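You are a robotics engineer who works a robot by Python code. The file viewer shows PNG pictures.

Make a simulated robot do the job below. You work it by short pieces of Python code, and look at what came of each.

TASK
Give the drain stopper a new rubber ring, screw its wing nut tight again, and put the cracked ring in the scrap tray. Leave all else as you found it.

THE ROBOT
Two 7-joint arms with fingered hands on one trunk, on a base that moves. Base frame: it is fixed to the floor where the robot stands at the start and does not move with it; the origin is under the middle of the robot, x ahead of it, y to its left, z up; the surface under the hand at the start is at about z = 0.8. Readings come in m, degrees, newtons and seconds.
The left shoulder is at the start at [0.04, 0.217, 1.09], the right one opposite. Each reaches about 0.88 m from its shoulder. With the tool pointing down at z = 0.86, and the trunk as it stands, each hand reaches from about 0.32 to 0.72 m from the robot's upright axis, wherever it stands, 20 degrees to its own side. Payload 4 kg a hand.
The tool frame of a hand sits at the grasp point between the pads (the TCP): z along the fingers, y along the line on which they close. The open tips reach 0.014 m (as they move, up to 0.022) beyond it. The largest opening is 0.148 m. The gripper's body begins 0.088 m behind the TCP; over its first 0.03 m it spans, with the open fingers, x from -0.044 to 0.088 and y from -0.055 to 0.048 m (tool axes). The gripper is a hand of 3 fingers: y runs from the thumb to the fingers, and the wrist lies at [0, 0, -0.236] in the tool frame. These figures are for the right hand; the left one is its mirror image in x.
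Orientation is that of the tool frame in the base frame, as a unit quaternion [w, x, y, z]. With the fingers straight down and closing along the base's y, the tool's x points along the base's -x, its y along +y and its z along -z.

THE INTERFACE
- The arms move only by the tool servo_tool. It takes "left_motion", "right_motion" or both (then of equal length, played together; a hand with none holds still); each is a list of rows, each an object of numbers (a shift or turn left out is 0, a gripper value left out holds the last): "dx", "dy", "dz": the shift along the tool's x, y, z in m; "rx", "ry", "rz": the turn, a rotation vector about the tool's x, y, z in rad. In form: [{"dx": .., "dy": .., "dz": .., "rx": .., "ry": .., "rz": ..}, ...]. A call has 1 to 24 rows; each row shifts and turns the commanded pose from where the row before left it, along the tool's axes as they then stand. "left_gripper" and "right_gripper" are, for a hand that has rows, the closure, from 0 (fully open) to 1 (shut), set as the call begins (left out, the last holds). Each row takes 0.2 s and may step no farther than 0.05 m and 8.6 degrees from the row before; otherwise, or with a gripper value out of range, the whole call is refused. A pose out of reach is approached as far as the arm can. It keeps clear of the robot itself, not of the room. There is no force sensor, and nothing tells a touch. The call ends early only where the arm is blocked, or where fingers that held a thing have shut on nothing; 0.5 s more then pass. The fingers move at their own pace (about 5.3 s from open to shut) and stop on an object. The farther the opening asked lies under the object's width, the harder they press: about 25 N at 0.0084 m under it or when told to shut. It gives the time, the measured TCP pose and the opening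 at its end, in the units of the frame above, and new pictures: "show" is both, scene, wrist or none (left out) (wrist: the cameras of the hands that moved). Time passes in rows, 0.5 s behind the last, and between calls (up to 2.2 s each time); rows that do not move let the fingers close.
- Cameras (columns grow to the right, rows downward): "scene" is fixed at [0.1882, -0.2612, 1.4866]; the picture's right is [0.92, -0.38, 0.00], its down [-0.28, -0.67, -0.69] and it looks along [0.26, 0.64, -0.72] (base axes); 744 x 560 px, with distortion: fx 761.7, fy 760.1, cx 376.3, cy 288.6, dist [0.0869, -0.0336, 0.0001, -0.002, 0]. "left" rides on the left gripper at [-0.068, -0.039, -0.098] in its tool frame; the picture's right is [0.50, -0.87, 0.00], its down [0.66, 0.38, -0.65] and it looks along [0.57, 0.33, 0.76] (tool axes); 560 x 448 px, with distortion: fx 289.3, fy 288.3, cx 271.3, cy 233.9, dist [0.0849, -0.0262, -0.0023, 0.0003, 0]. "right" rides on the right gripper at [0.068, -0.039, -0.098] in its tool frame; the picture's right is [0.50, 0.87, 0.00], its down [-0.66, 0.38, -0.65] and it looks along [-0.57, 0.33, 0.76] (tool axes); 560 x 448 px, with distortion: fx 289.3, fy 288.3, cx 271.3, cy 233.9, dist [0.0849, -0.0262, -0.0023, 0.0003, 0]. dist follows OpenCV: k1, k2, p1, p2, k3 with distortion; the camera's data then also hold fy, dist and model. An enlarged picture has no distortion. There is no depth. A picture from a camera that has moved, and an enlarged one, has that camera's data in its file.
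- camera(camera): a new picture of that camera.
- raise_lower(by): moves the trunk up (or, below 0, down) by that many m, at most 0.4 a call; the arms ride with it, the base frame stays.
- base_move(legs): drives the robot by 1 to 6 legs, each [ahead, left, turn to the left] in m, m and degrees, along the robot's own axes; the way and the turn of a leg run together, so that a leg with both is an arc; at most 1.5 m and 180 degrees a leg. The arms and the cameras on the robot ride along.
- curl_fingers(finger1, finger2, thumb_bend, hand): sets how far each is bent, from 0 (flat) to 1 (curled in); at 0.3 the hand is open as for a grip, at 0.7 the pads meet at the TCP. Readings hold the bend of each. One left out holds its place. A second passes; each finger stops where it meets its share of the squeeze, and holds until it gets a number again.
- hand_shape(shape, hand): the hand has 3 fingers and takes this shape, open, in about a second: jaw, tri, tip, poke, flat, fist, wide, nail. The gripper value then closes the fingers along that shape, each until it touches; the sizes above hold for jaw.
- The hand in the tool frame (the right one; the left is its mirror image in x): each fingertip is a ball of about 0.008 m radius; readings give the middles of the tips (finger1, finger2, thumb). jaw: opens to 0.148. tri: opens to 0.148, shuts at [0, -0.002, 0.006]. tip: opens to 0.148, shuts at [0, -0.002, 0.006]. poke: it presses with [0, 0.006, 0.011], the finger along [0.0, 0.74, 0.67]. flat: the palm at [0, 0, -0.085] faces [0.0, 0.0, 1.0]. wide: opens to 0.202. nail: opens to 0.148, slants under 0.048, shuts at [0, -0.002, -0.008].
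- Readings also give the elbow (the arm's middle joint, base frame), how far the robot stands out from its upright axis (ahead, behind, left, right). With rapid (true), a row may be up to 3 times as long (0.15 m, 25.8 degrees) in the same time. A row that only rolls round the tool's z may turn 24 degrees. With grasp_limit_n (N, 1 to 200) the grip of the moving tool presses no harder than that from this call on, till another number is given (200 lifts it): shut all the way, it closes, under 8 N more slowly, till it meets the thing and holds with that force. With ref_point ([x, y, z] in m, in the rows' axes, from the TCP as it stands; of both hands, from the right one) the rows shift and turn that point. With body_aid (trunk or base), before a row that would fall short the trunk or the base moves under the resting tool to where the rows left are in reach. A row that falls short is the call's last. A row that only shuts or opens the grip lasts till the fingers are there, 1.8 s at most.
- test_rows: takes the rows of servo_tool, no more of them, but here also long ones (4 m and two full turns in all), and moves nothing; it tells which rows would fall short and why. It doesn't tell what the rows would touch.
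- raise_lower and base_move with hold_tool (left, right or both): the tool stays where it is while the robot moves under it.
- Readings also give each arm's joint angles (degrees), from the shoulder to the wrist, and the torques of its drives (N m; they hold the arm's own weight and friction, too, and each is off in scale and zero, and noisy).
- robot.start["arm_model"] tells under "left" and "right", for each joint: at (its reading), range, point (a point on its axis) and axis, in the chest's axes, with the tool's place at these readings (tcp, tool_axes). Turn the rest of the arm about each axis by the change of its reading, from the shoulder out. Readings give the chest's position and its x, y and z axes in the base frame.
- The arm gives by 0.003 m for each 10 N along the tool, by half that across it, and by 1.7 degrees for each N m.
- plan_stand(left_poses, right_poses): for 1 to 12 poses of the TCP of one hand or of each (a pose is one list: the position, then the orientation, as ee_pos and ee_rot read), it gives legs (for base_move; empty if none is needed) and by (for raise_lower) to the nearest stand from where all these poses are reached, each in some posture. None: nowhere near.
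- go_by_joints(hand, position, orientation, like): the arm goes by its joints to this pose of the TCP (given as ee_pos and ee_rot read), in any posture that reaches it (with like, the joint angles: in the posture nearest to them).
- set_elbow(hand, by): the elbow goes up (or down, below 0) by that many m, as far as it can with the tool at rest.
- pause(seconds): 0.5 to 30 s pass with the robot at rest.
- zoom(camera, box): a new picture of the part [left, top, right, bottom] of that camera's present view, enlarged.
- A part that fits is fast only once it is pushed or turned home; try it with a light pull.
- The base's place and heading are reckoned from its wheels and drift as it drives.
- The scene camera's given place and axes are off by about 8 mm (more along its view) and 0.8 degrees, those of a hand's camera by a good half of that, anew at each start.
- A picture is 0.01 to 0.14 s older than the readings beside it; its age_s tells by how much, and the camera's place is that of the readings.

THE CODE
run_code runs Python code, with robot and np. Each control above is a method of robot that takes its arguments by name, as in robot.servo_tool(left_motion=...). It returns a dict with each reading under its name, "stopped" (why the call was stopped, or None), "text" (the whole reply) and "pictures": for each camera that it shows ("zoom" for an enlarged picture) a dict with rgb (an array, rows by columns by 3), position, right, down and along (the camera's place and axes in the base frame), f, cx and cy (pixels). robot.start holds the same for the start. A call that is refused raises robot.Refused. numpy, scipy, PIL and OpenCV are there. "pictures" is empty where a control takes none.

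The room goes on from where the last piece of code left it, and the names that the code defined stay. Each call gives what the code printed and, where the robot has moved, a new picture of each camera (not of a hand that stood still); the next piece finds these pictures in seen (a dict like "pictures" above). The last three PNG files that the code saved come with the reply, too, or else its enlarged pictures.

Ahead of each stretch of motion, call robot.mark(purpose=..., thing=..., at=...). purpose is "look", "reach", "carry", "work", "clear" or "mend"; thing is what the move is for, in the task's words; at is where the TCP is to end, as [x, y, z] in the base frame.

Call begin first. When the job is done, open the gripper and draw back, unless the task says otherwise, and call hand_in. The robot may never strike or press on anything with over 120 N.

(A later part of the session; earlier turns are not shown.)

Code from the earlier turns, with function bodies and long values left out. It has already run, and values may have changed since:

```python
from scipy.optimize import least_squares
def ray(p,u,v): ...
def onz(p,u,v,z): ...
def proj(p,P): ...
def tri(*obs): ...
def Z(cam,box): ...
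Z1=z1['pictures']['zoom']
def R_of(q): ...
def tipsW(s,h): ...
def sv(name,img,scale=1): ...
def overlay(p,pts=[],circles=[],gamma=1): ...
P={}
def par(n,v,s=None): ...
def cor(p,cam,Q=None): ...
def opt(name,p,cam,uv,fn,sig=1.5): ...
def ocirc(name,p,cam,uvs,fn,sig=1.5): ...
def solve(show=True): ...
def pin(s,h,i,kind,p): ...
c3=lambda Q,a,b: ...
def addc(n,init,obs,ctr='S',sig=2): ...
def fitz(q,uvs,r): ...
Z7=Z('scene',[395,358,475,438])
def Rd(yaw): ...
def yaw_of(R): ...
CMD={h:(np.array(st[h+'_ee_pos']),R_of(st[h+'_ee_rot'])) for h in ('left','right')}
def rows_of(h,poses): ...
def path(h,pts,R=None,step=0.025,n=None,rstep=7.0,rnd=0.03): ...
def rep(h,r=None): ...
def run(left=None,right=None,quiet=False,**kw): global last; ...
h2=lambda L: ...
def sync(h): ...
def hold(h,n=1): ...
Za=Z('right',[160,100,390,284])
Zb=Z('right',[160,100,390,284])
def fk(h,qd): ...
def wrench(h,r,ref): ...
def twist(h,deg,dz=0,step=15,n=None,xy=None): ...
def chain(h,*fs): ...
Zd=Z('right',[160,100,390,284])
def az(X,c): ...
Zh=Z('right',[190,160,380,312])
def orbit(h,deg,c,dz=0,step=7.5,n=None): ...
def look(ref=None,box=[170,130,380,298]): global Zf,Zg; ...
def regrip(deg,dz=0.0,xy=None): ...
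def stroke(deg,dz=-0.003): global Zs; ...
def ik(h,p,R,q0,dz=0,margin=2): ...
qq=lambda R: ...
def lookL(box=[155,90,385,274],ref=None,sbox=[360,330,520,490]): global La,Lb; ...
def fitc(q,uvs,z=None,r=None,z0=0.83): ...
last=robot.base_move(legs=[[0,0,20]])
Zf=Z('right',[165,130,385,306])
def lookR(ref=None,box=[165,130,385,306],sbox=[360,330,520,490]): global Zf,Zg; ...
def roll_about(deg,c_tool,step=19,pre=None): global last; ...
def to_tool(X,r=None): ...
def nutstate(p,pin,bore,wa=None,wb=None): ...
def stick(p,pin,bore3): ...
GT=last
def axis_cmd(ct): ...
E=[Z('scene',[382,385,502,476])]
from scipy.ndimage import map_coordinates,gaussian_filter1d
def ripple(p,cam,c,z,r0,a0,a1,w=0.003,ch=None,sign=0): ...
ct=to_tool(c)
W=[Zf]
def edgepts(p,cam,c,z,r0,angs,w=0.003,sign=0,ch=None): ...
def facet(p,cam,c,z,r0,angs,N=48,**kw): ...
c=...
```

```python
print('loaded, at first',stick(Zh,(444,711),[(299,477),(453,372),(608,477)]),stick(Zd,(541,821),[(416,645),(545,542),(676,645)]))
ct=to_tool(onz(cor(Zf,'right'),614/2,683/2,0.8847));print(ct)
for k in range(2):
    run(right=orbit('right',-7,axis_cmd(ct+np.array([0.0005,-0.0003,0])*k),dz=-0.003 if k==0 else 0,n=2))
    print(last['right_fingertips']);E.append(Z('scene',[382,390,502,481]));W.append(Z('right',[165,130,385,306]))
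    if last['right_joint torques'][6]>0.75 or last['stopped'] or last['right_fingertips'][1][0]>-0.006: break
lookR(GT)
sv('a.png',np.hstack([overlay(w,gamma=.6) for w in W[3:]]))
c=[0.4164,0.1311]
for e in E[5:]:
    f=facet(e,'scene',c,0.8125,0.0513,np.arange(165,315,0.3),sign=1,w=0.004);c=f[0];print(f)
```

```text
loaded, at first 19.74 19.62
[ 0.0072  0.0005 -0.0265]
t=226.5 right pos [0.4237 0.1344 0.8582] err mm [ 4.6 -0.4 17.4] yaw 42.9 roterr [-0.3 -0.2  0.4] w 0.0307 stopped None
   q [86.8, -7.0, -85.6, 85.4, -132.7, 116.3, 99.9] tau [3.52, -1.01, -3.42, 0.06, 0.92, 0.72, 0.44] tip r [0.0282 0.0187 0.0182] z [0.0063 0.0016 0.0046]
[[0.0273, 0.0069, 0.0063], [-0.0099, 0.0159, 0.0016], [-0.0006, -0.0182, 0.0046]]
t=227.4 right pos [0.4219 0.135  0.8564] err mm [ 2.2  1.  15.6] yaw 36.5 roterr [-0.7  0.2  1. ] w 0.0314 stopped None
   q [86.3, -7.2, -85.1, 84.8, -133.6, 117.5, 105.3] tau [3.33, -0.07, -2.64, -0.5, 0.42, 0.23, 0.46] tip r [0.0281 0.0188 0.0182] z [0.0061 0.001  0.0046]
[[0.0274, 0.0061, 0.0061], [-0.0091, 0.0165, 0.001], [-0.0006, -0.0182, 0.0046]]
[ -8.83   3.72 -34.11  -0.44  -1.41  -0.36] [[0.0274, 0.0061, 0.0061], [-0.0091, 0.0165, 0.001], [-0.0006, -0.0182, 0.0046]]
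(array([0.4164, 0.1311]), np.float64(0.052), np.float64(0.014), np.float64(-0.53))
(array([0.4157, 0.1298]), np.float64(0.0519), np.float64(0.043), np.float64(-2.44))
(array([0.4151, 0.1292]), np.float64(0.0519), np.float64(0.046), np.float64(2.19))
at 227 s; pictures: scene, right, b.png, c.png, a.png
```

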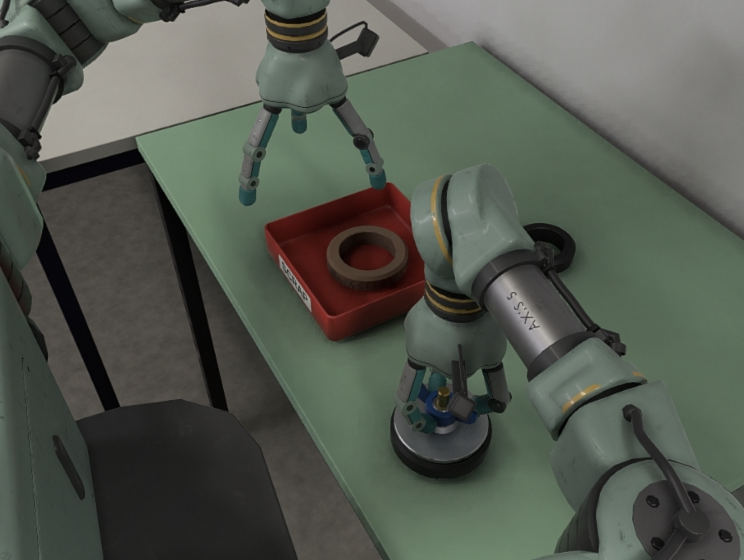

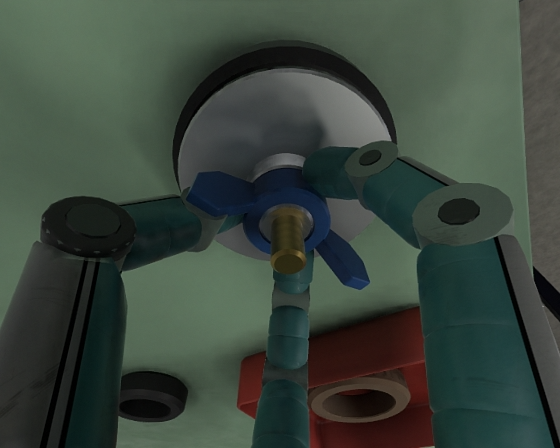

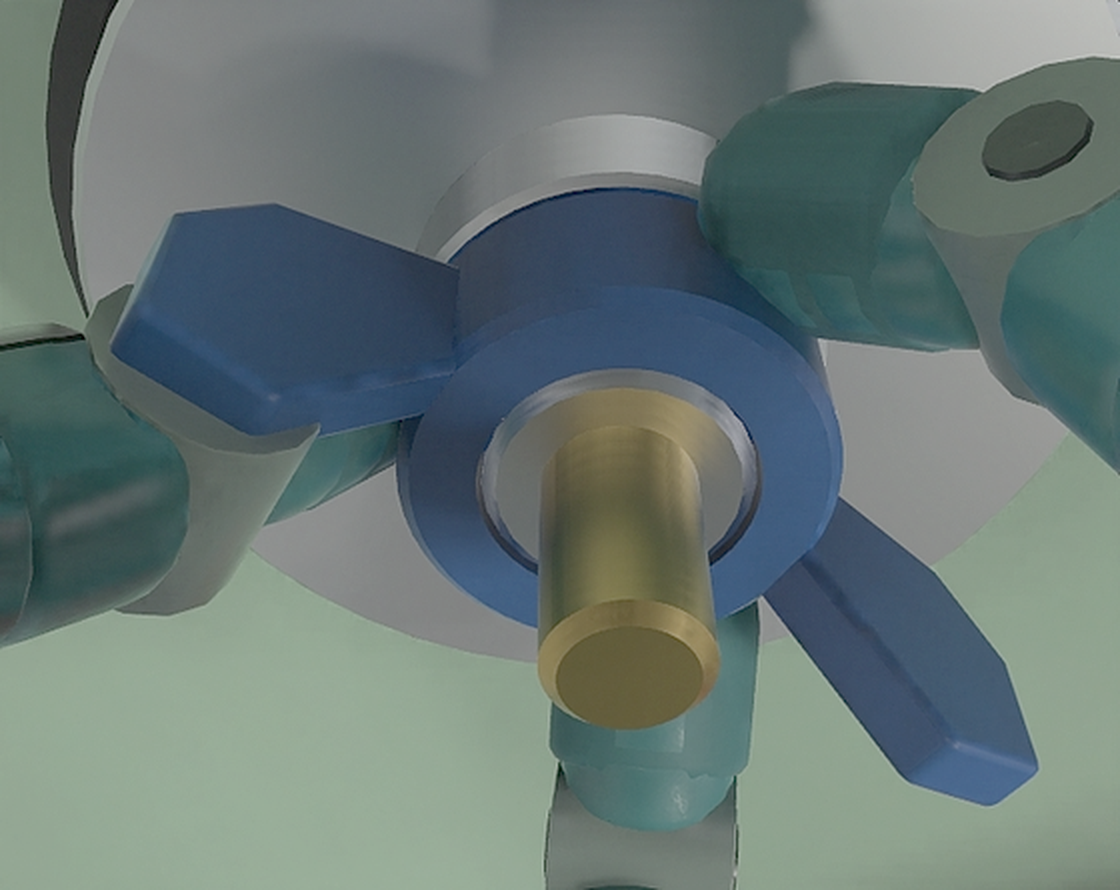

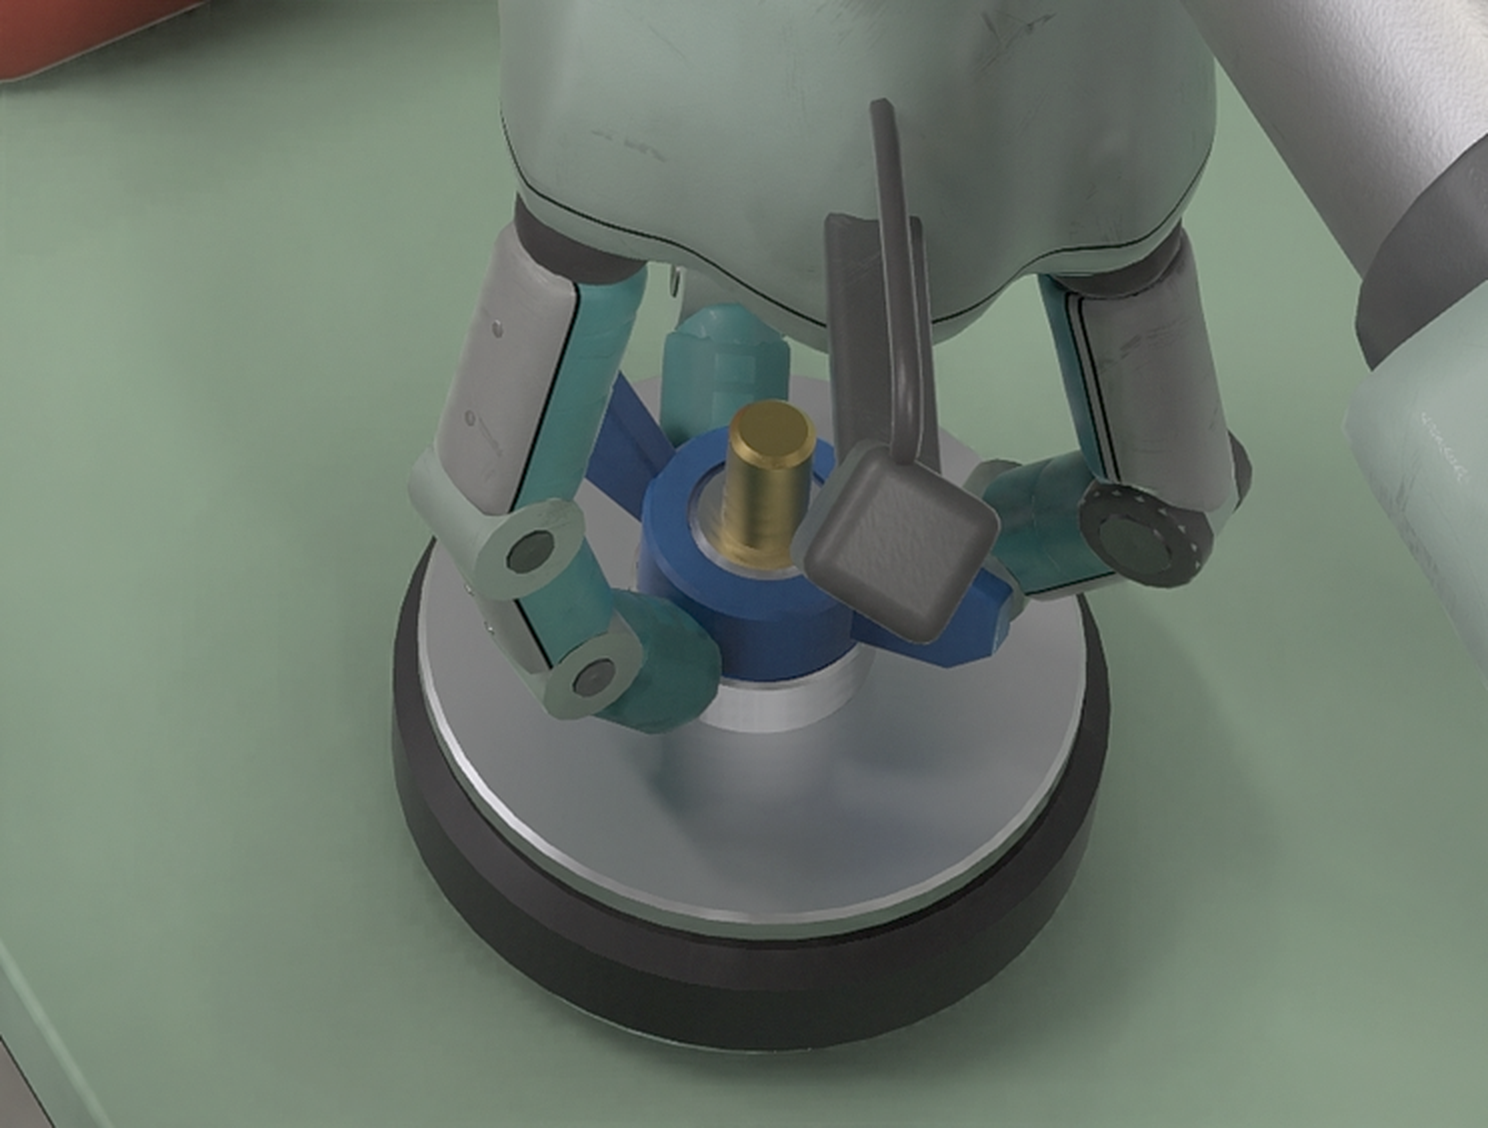

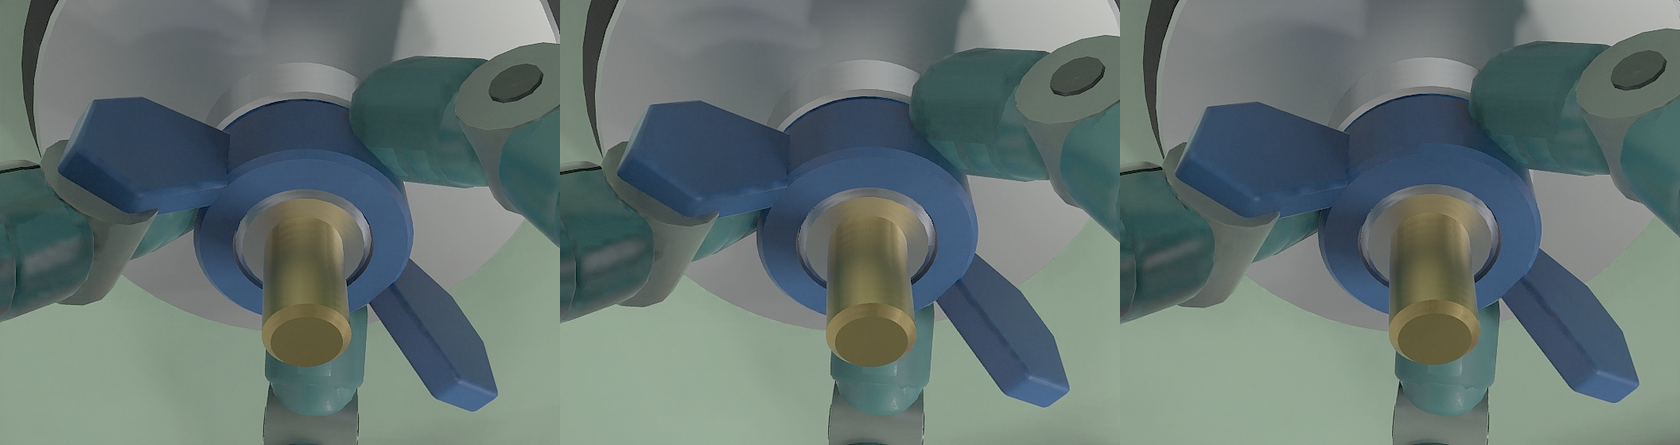

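```python
for w_,a,b in zip(W[4:],[(479,391),(487,387)],[(96,186),(95,188)]):
    q=cor(w_,'right');print(az(onz(q,*a,0.8775),onz(q,*b,0.8775)))
robot.mark(purpose='clear',thing='wing nut',at=[0.42,0.134,0.861])
run(right=twist('right',0,0.0185,n=3))
run(right=hold('right'),right_gripper=0.38)
F1=Z('right',[160,100,390,284]);F2=Z('scene',[402,363,482,443])
sv('a.png',overlay(F1,gamma=.7),2);sv('b.png',np.hstack([overlay(Z7,gamma=.7),overlay(F2,gamma=.7)]))
```

```text
127.58031871380123
122.66206606642851
t=228.7 right pos [0.4205 0.1312 0.8604] err mm [ 0.8 -2.8  1.1] yaw 35.6 roterr [-0.3  0.1  0.1] w 0.0298 stopped None
   q [86.4, -6.6, -84.6, 86.3, -133.6, 117.8, 107.0] tau [16.61, 0.57, 8.23, -0.38, -0.07, -0.09, 0.04] tip r [0.0259 0.0193 0.019 ] z [0.0052 0.0035 0.0048]
t=230.2 right pos [0.4215 0.133  0.8599] err mm [ 1.8 -1.   0.6] yaw 35.2 roterr [-0.   0.  -0.3] w 0.0912 stopped None
   q [86.4, -6.6, -84.4, 86.4, -133.7, 117.7, 107.4] tau [16.1, 0.51, 7.37, -0.55, 0.03, 0.12, 0.06] tip r [0.0543 0.0534 0.0544] z [0.0065 0.0064 0.0062]
at 230 s; pictures: scene, right, a.png, b.png
```

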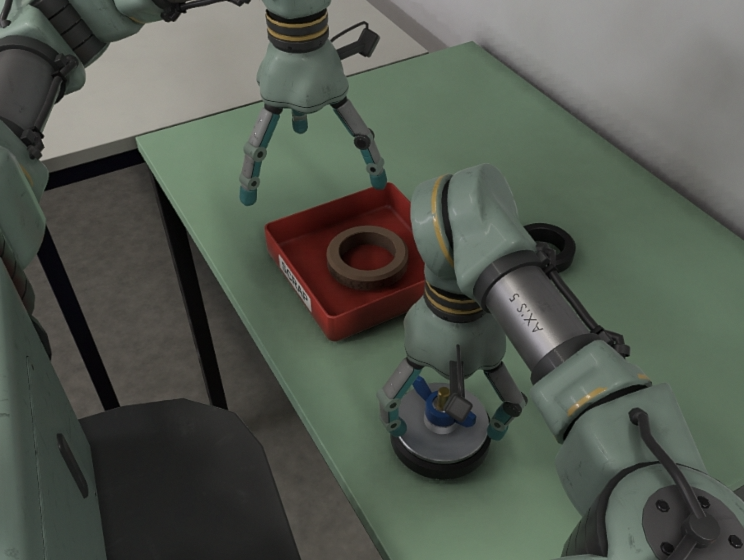

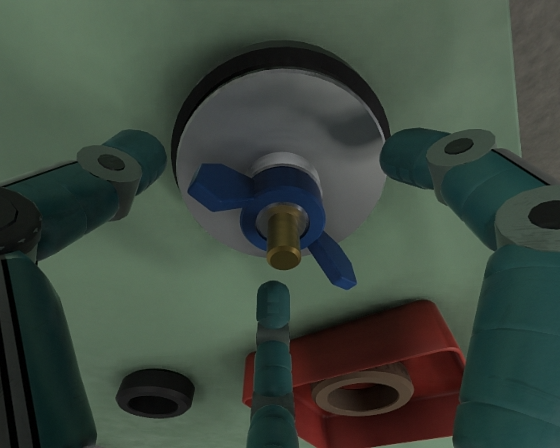

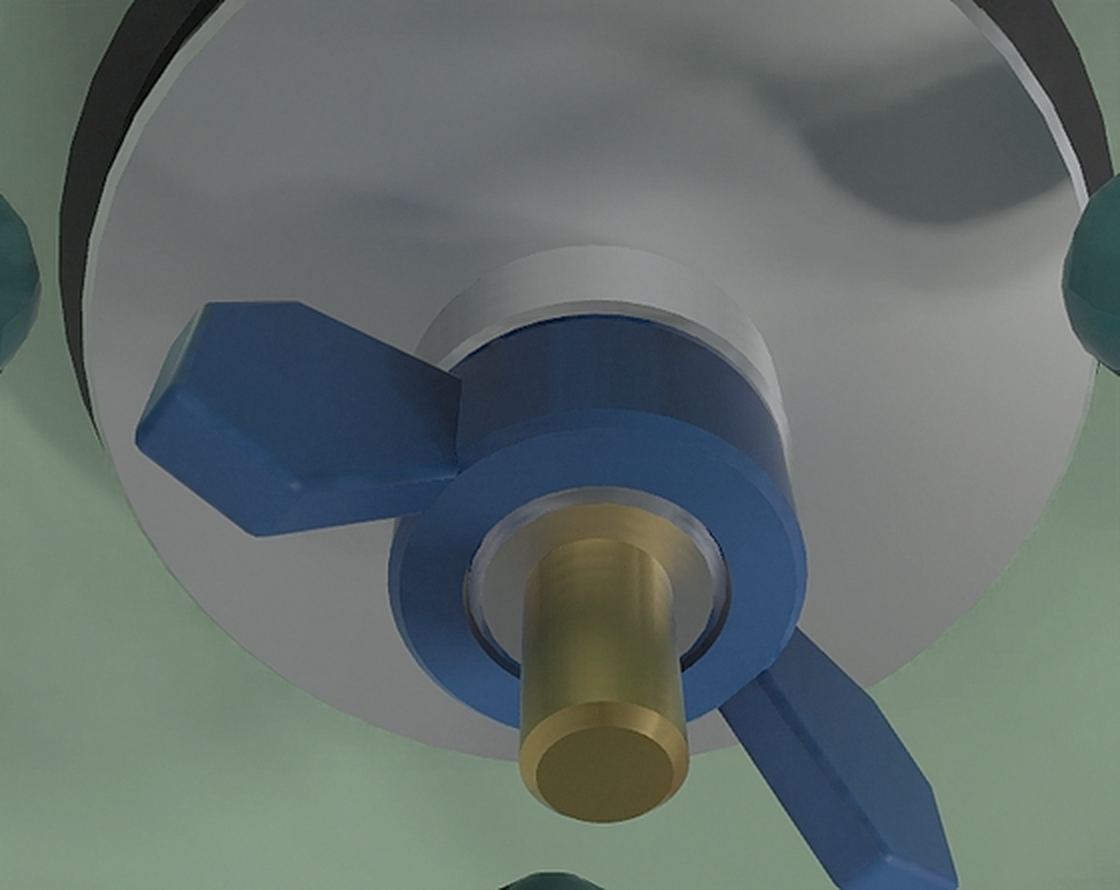

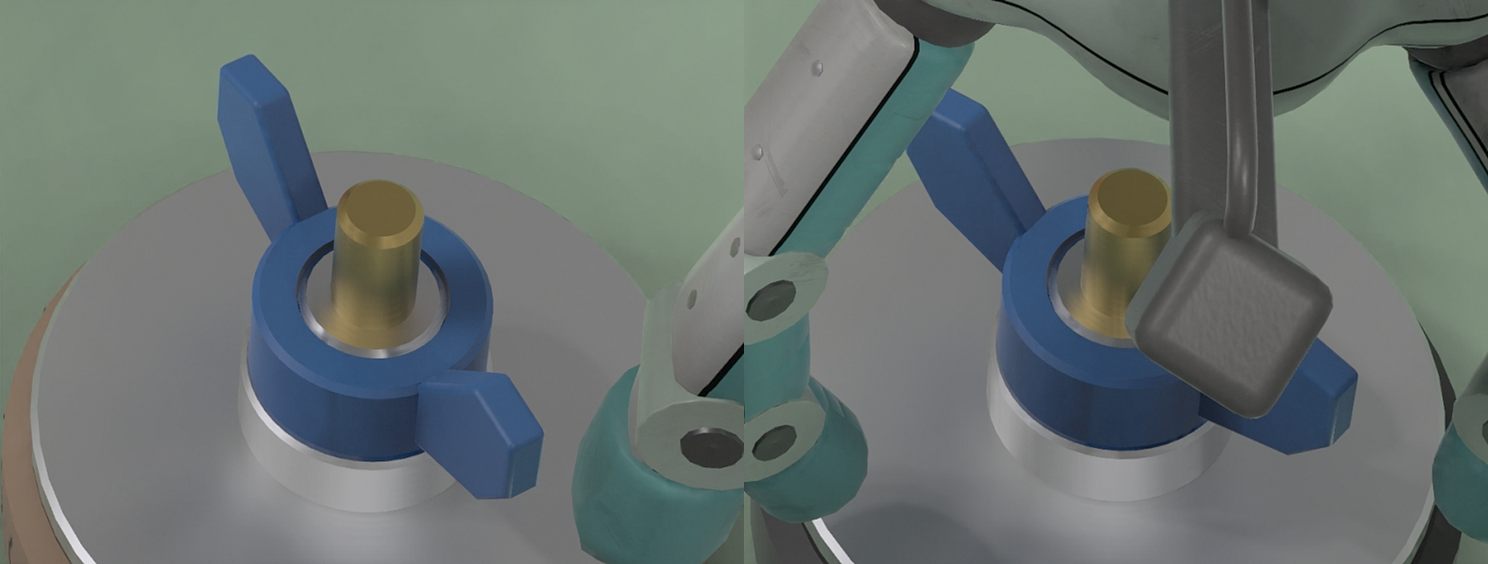

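```python
def arcfit(p,cam,c,z,r0,angs,fixr=False,**kw):
    for it in range(3):
        X=edgepts(p,cam,c,z,r0,angs,**kw)
        s=least_squares(lambda x:np.r_[(np.linalg.norm(X-x[:2],axis=1)-x[2])*3e4,(x[2]-r0)*(1e7 if fixr else 0)],[c[0],c[1],r0],loss='soft_l1',x_scale=1e-3);c=s.x[:2]
    return s.x,np.median(abs(s.fun))/30
def seat(p,pinuv):
    q=cor(p,'scene');c=onz(q,*pinuv,0.8847);o,d=ray(q,*pinuv);u=d[:2]/np.linalg.norm(d[:2]);tn=-d[2]/np.linalg.norm(d[:2])
    pin,e1=arcfit(p,'scene',c[:2],0.8832,0.0063,np.r_[np.arange(10,150,2.)],fixr=True,w=0.001,sign=-1,ch=[1,0,-1])
    nut,e2=arcfit(p,'scene',c[:2],0.8647,0.0109,np.arange(195,245,1.),fixr=True,w=0.0008,sign=-1,ch=[1,0,0])
    bot,e3=arcfit(p,'scene',c[:2],0.8484,0.0171,np.arange(175,255,1.),fixr=True,w=0.0012,sign=1,ch=[1,0,0])
    return [round(float((k[:2]-pin[:2])@u*tn*1e3),3) for k in (nut,bot)],[round(float(np.cross(np.r_[u,0],np.r_[k[:2]-pin[:2],0])[2]*1e3),3) for k in (nut,bot)],np.round([e1,e2,e3],3)
print('start',seat(Z7,(380,208)));print('start',seat(Z1,(376,153)))
print('now  ',seat(F2,(1133-744,196)))
F3=Z('scene',[377,355,507,495]);uv=proj(cor(F3,'scene'),onz(cor(F2,'scene'),1133-744,196,0.8847))[0];print('now  ',seat(F3,uv))
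def seatw(p,pinuv,psi):
    q=cor(p,'right');c=onz(q,*pinuv,0.8847);o,d=ray(q,*pinuv);u=d[:2]/np.linalg.norm(d[:2]);a0=np.degrees(np.arctan2(-u[1],-u[0]))
    nut,e2=arcfit(p,'right',c[:2],0.8647,0.0109,a0+np.arange(-55,55,1.),fixr=True,w=0.0009,sign=-1,ch=[1,0,0])
    neck,e1=arcfit(p,'right',nut[:2],0.8647,0.0095,a0+np.arange(-25,25,1.),fixr=True,w=0.0006,sign=-1,ch=[1,0,-1])
    return round(float((neck[:2]-nut[:2])@u*1e3),3),round(e1,3),round(e2,3)
print('wrist start',seatw(Za,(278,383),0),seatw(Zb,(278.5,387.5),0),'now',seatw(F1,(302,387),0))
```

```text
start ([0.256, 0.392], [-0.025, 0.087], array([0.045, 0.017, 0.01 ]))
start ([0.31, 0.499], [0.076, 0.125], array([0.065, 0.018, 0.012]))
now   ([0.164, 0.505], [0.082, 0.116], array([0.03 , 0.009, 0.013]))
now   ([0.207, 0.586], [0.068, 0.062], array([0.05 , 0.011, 0.017]))
wrist start (0.104, np.float64(0.018), np.float64(0.033)) (0.132, np.float64(0.018), np.float64(0.029)) now (0.179, np.float64(0.02), np.float64(0.022))
at 230 s; pictures: 314_zoom.png
```

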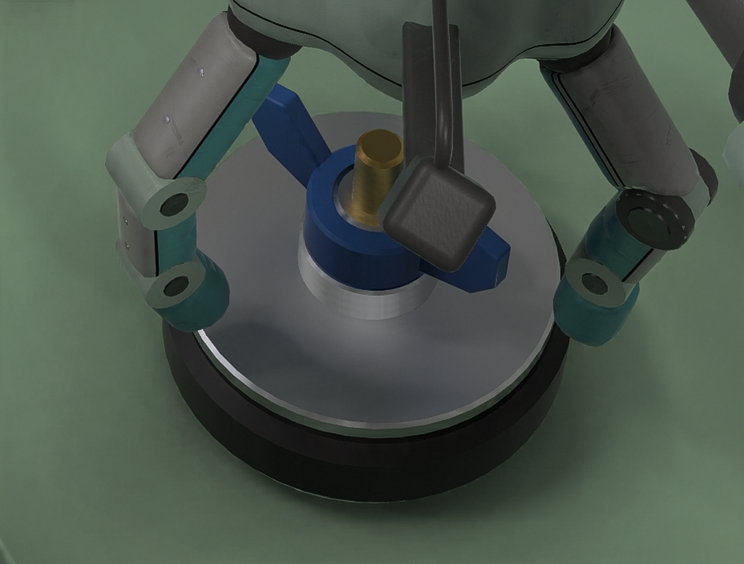

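```python
p=CMD['right'][0]
ps=path('right',[[p[0],p[1],0.94],[0.46,0.0,1.0]],step=0.028)
t=robot.test_rows(right_motion=rows_of('right',ps))['text'];print(t)
robot.mark(purpose='clear',thing='wing nut',at=[0.46,0.0,1.0])
if t.startswith('every'): run(right=ps,right_gripper=0.0)
F2=Z('scene',[402,363,482,443]);F3=Z('scene',[377,355,507,495])
sv('a.png',np.hstack([overlay(Z1,gamma=.7),overlay(F3,gamma=.7)]));sv('b.png',np.hstack([overlay(Z7,gamma=.7),overlay(F2,gamma=.7)]))
def seat2(p,pinuv):
    q=cor(p,'scene');c=onz(q,*pinuv,0.8847);o,d=ray(q,*pinuv);u=d[:2]/np.linalg.norm(d[:2]);tn=-d[2]/np.linalg.norm(d[:2])
    pin,e1=arcfit(p,'scene',c[:2],0.8832,0.0063,np.arange(20,110,2.),fixr=True,w=0.001,sign=-1,ch=[1,0,-1])
    nut,e2=arcfit(p,'scene',c[:2],0.8647,0.0109,np.arange(200,285,1.),fixr=True,w=0.0008,sign=-1,ch=[1,0,0])
    return round(float((nut[:2]-pin[:2])@u*tn*1e3),3)
print('start',seat2(Z7,(380,208)),seat2(Z1,(376,153)),'now',seat2(F2,(389,196)),seat2(F3,uv))
print(onz(cor(F2,'scene'),389,196,0.8847),P['S'])
```

```text
every row is in reach
right fingertips at the last pose, as now bent (base frame): [[0.406, -0.006, 0.995], [0.482, 0.047, 0.995], [0.492, -0.045, 0.995]]
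t=232.9 right pos [ 0.4602 -0.0015  1.0012] err mm [ 0.2 -1.5  1.2] yaw 35.3 roterr [-0.   0.  -0.2] w 0.1479 stopped None
   q [102.5, 12.2, -79.5, 92.6, -122.8, 128.0, 91.6] tau [17.29, 1.77, 6.62, -1.62, 0.15, 0.33, -0.04] tip r [0.0819 0.0824 0.0812] z [0.0067 0.0061 0.0055]
start 0.249 0.321 now 0.189 0.251
[0.4159 0.1309 0.8847] [0.4102 0.1375]
at 233 s; pictures: scene, right, a.png, b.png
```

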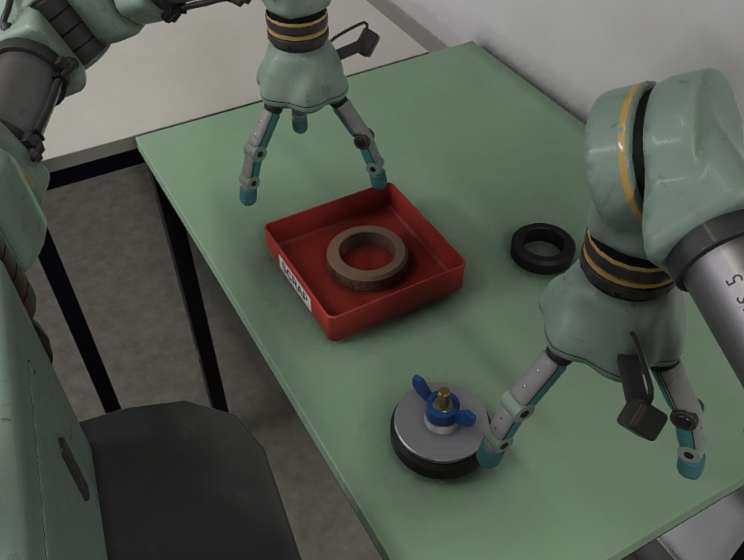

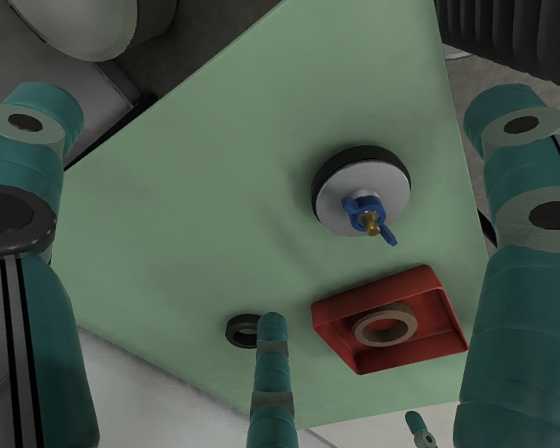

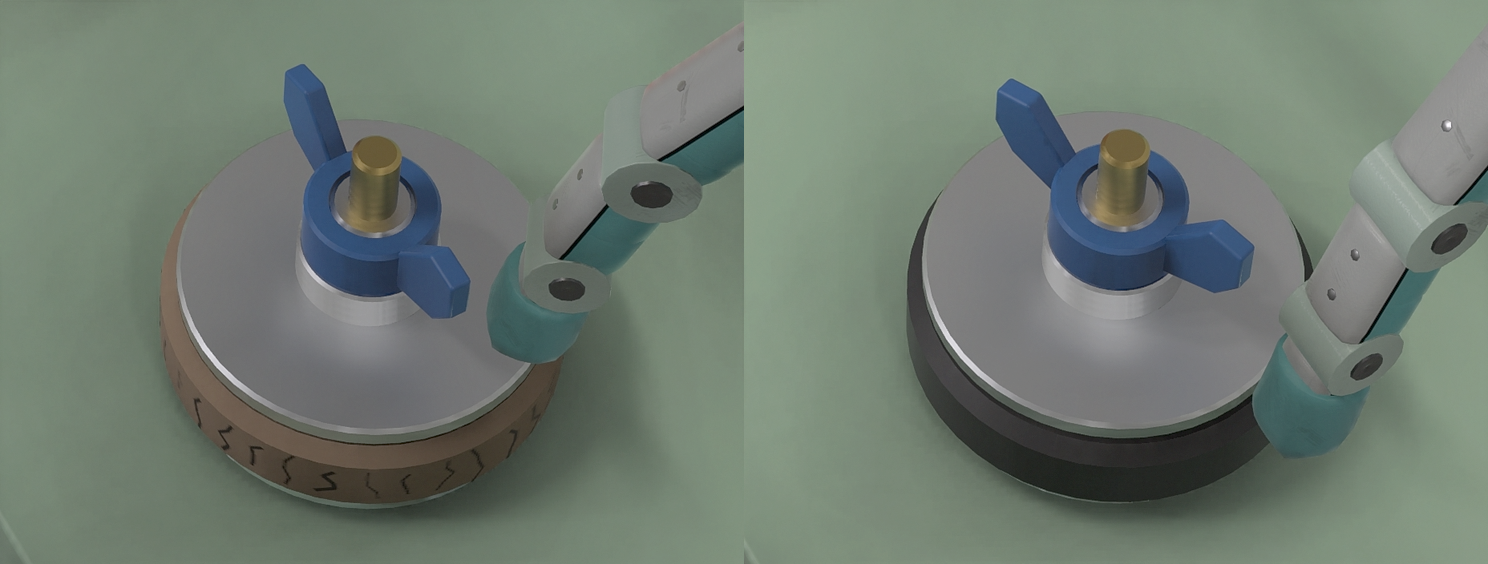

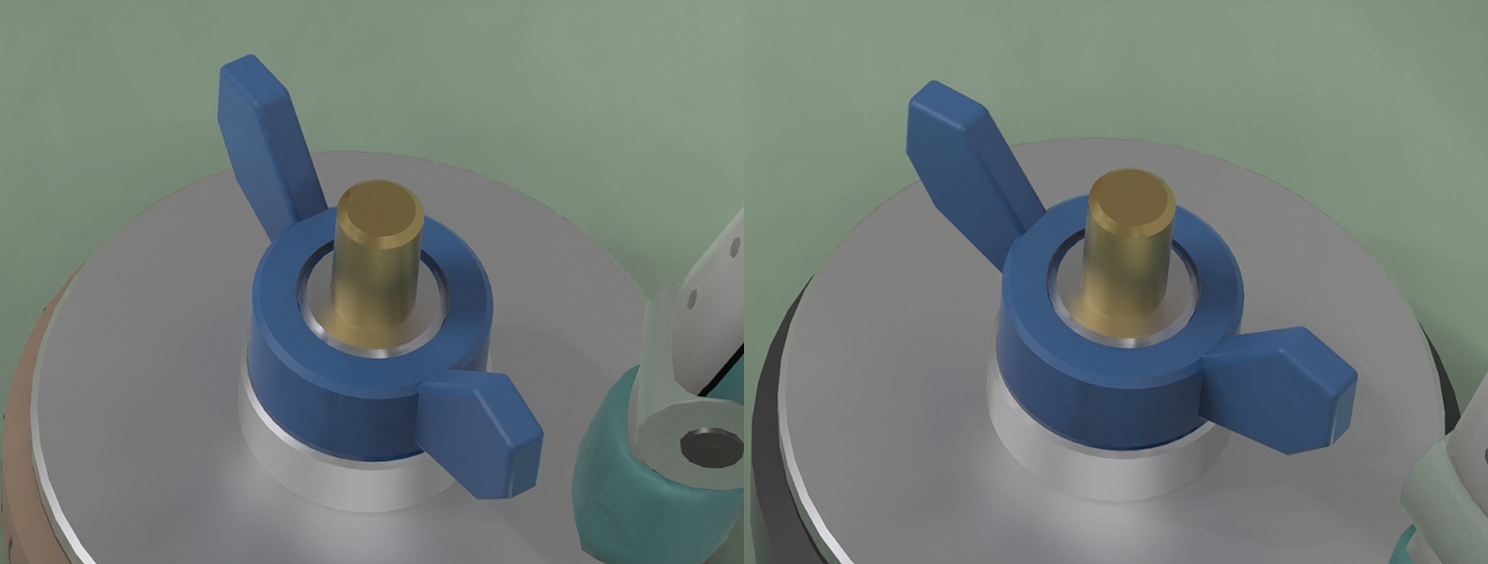

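Request:
hand_in()

```text
Handed in.
```

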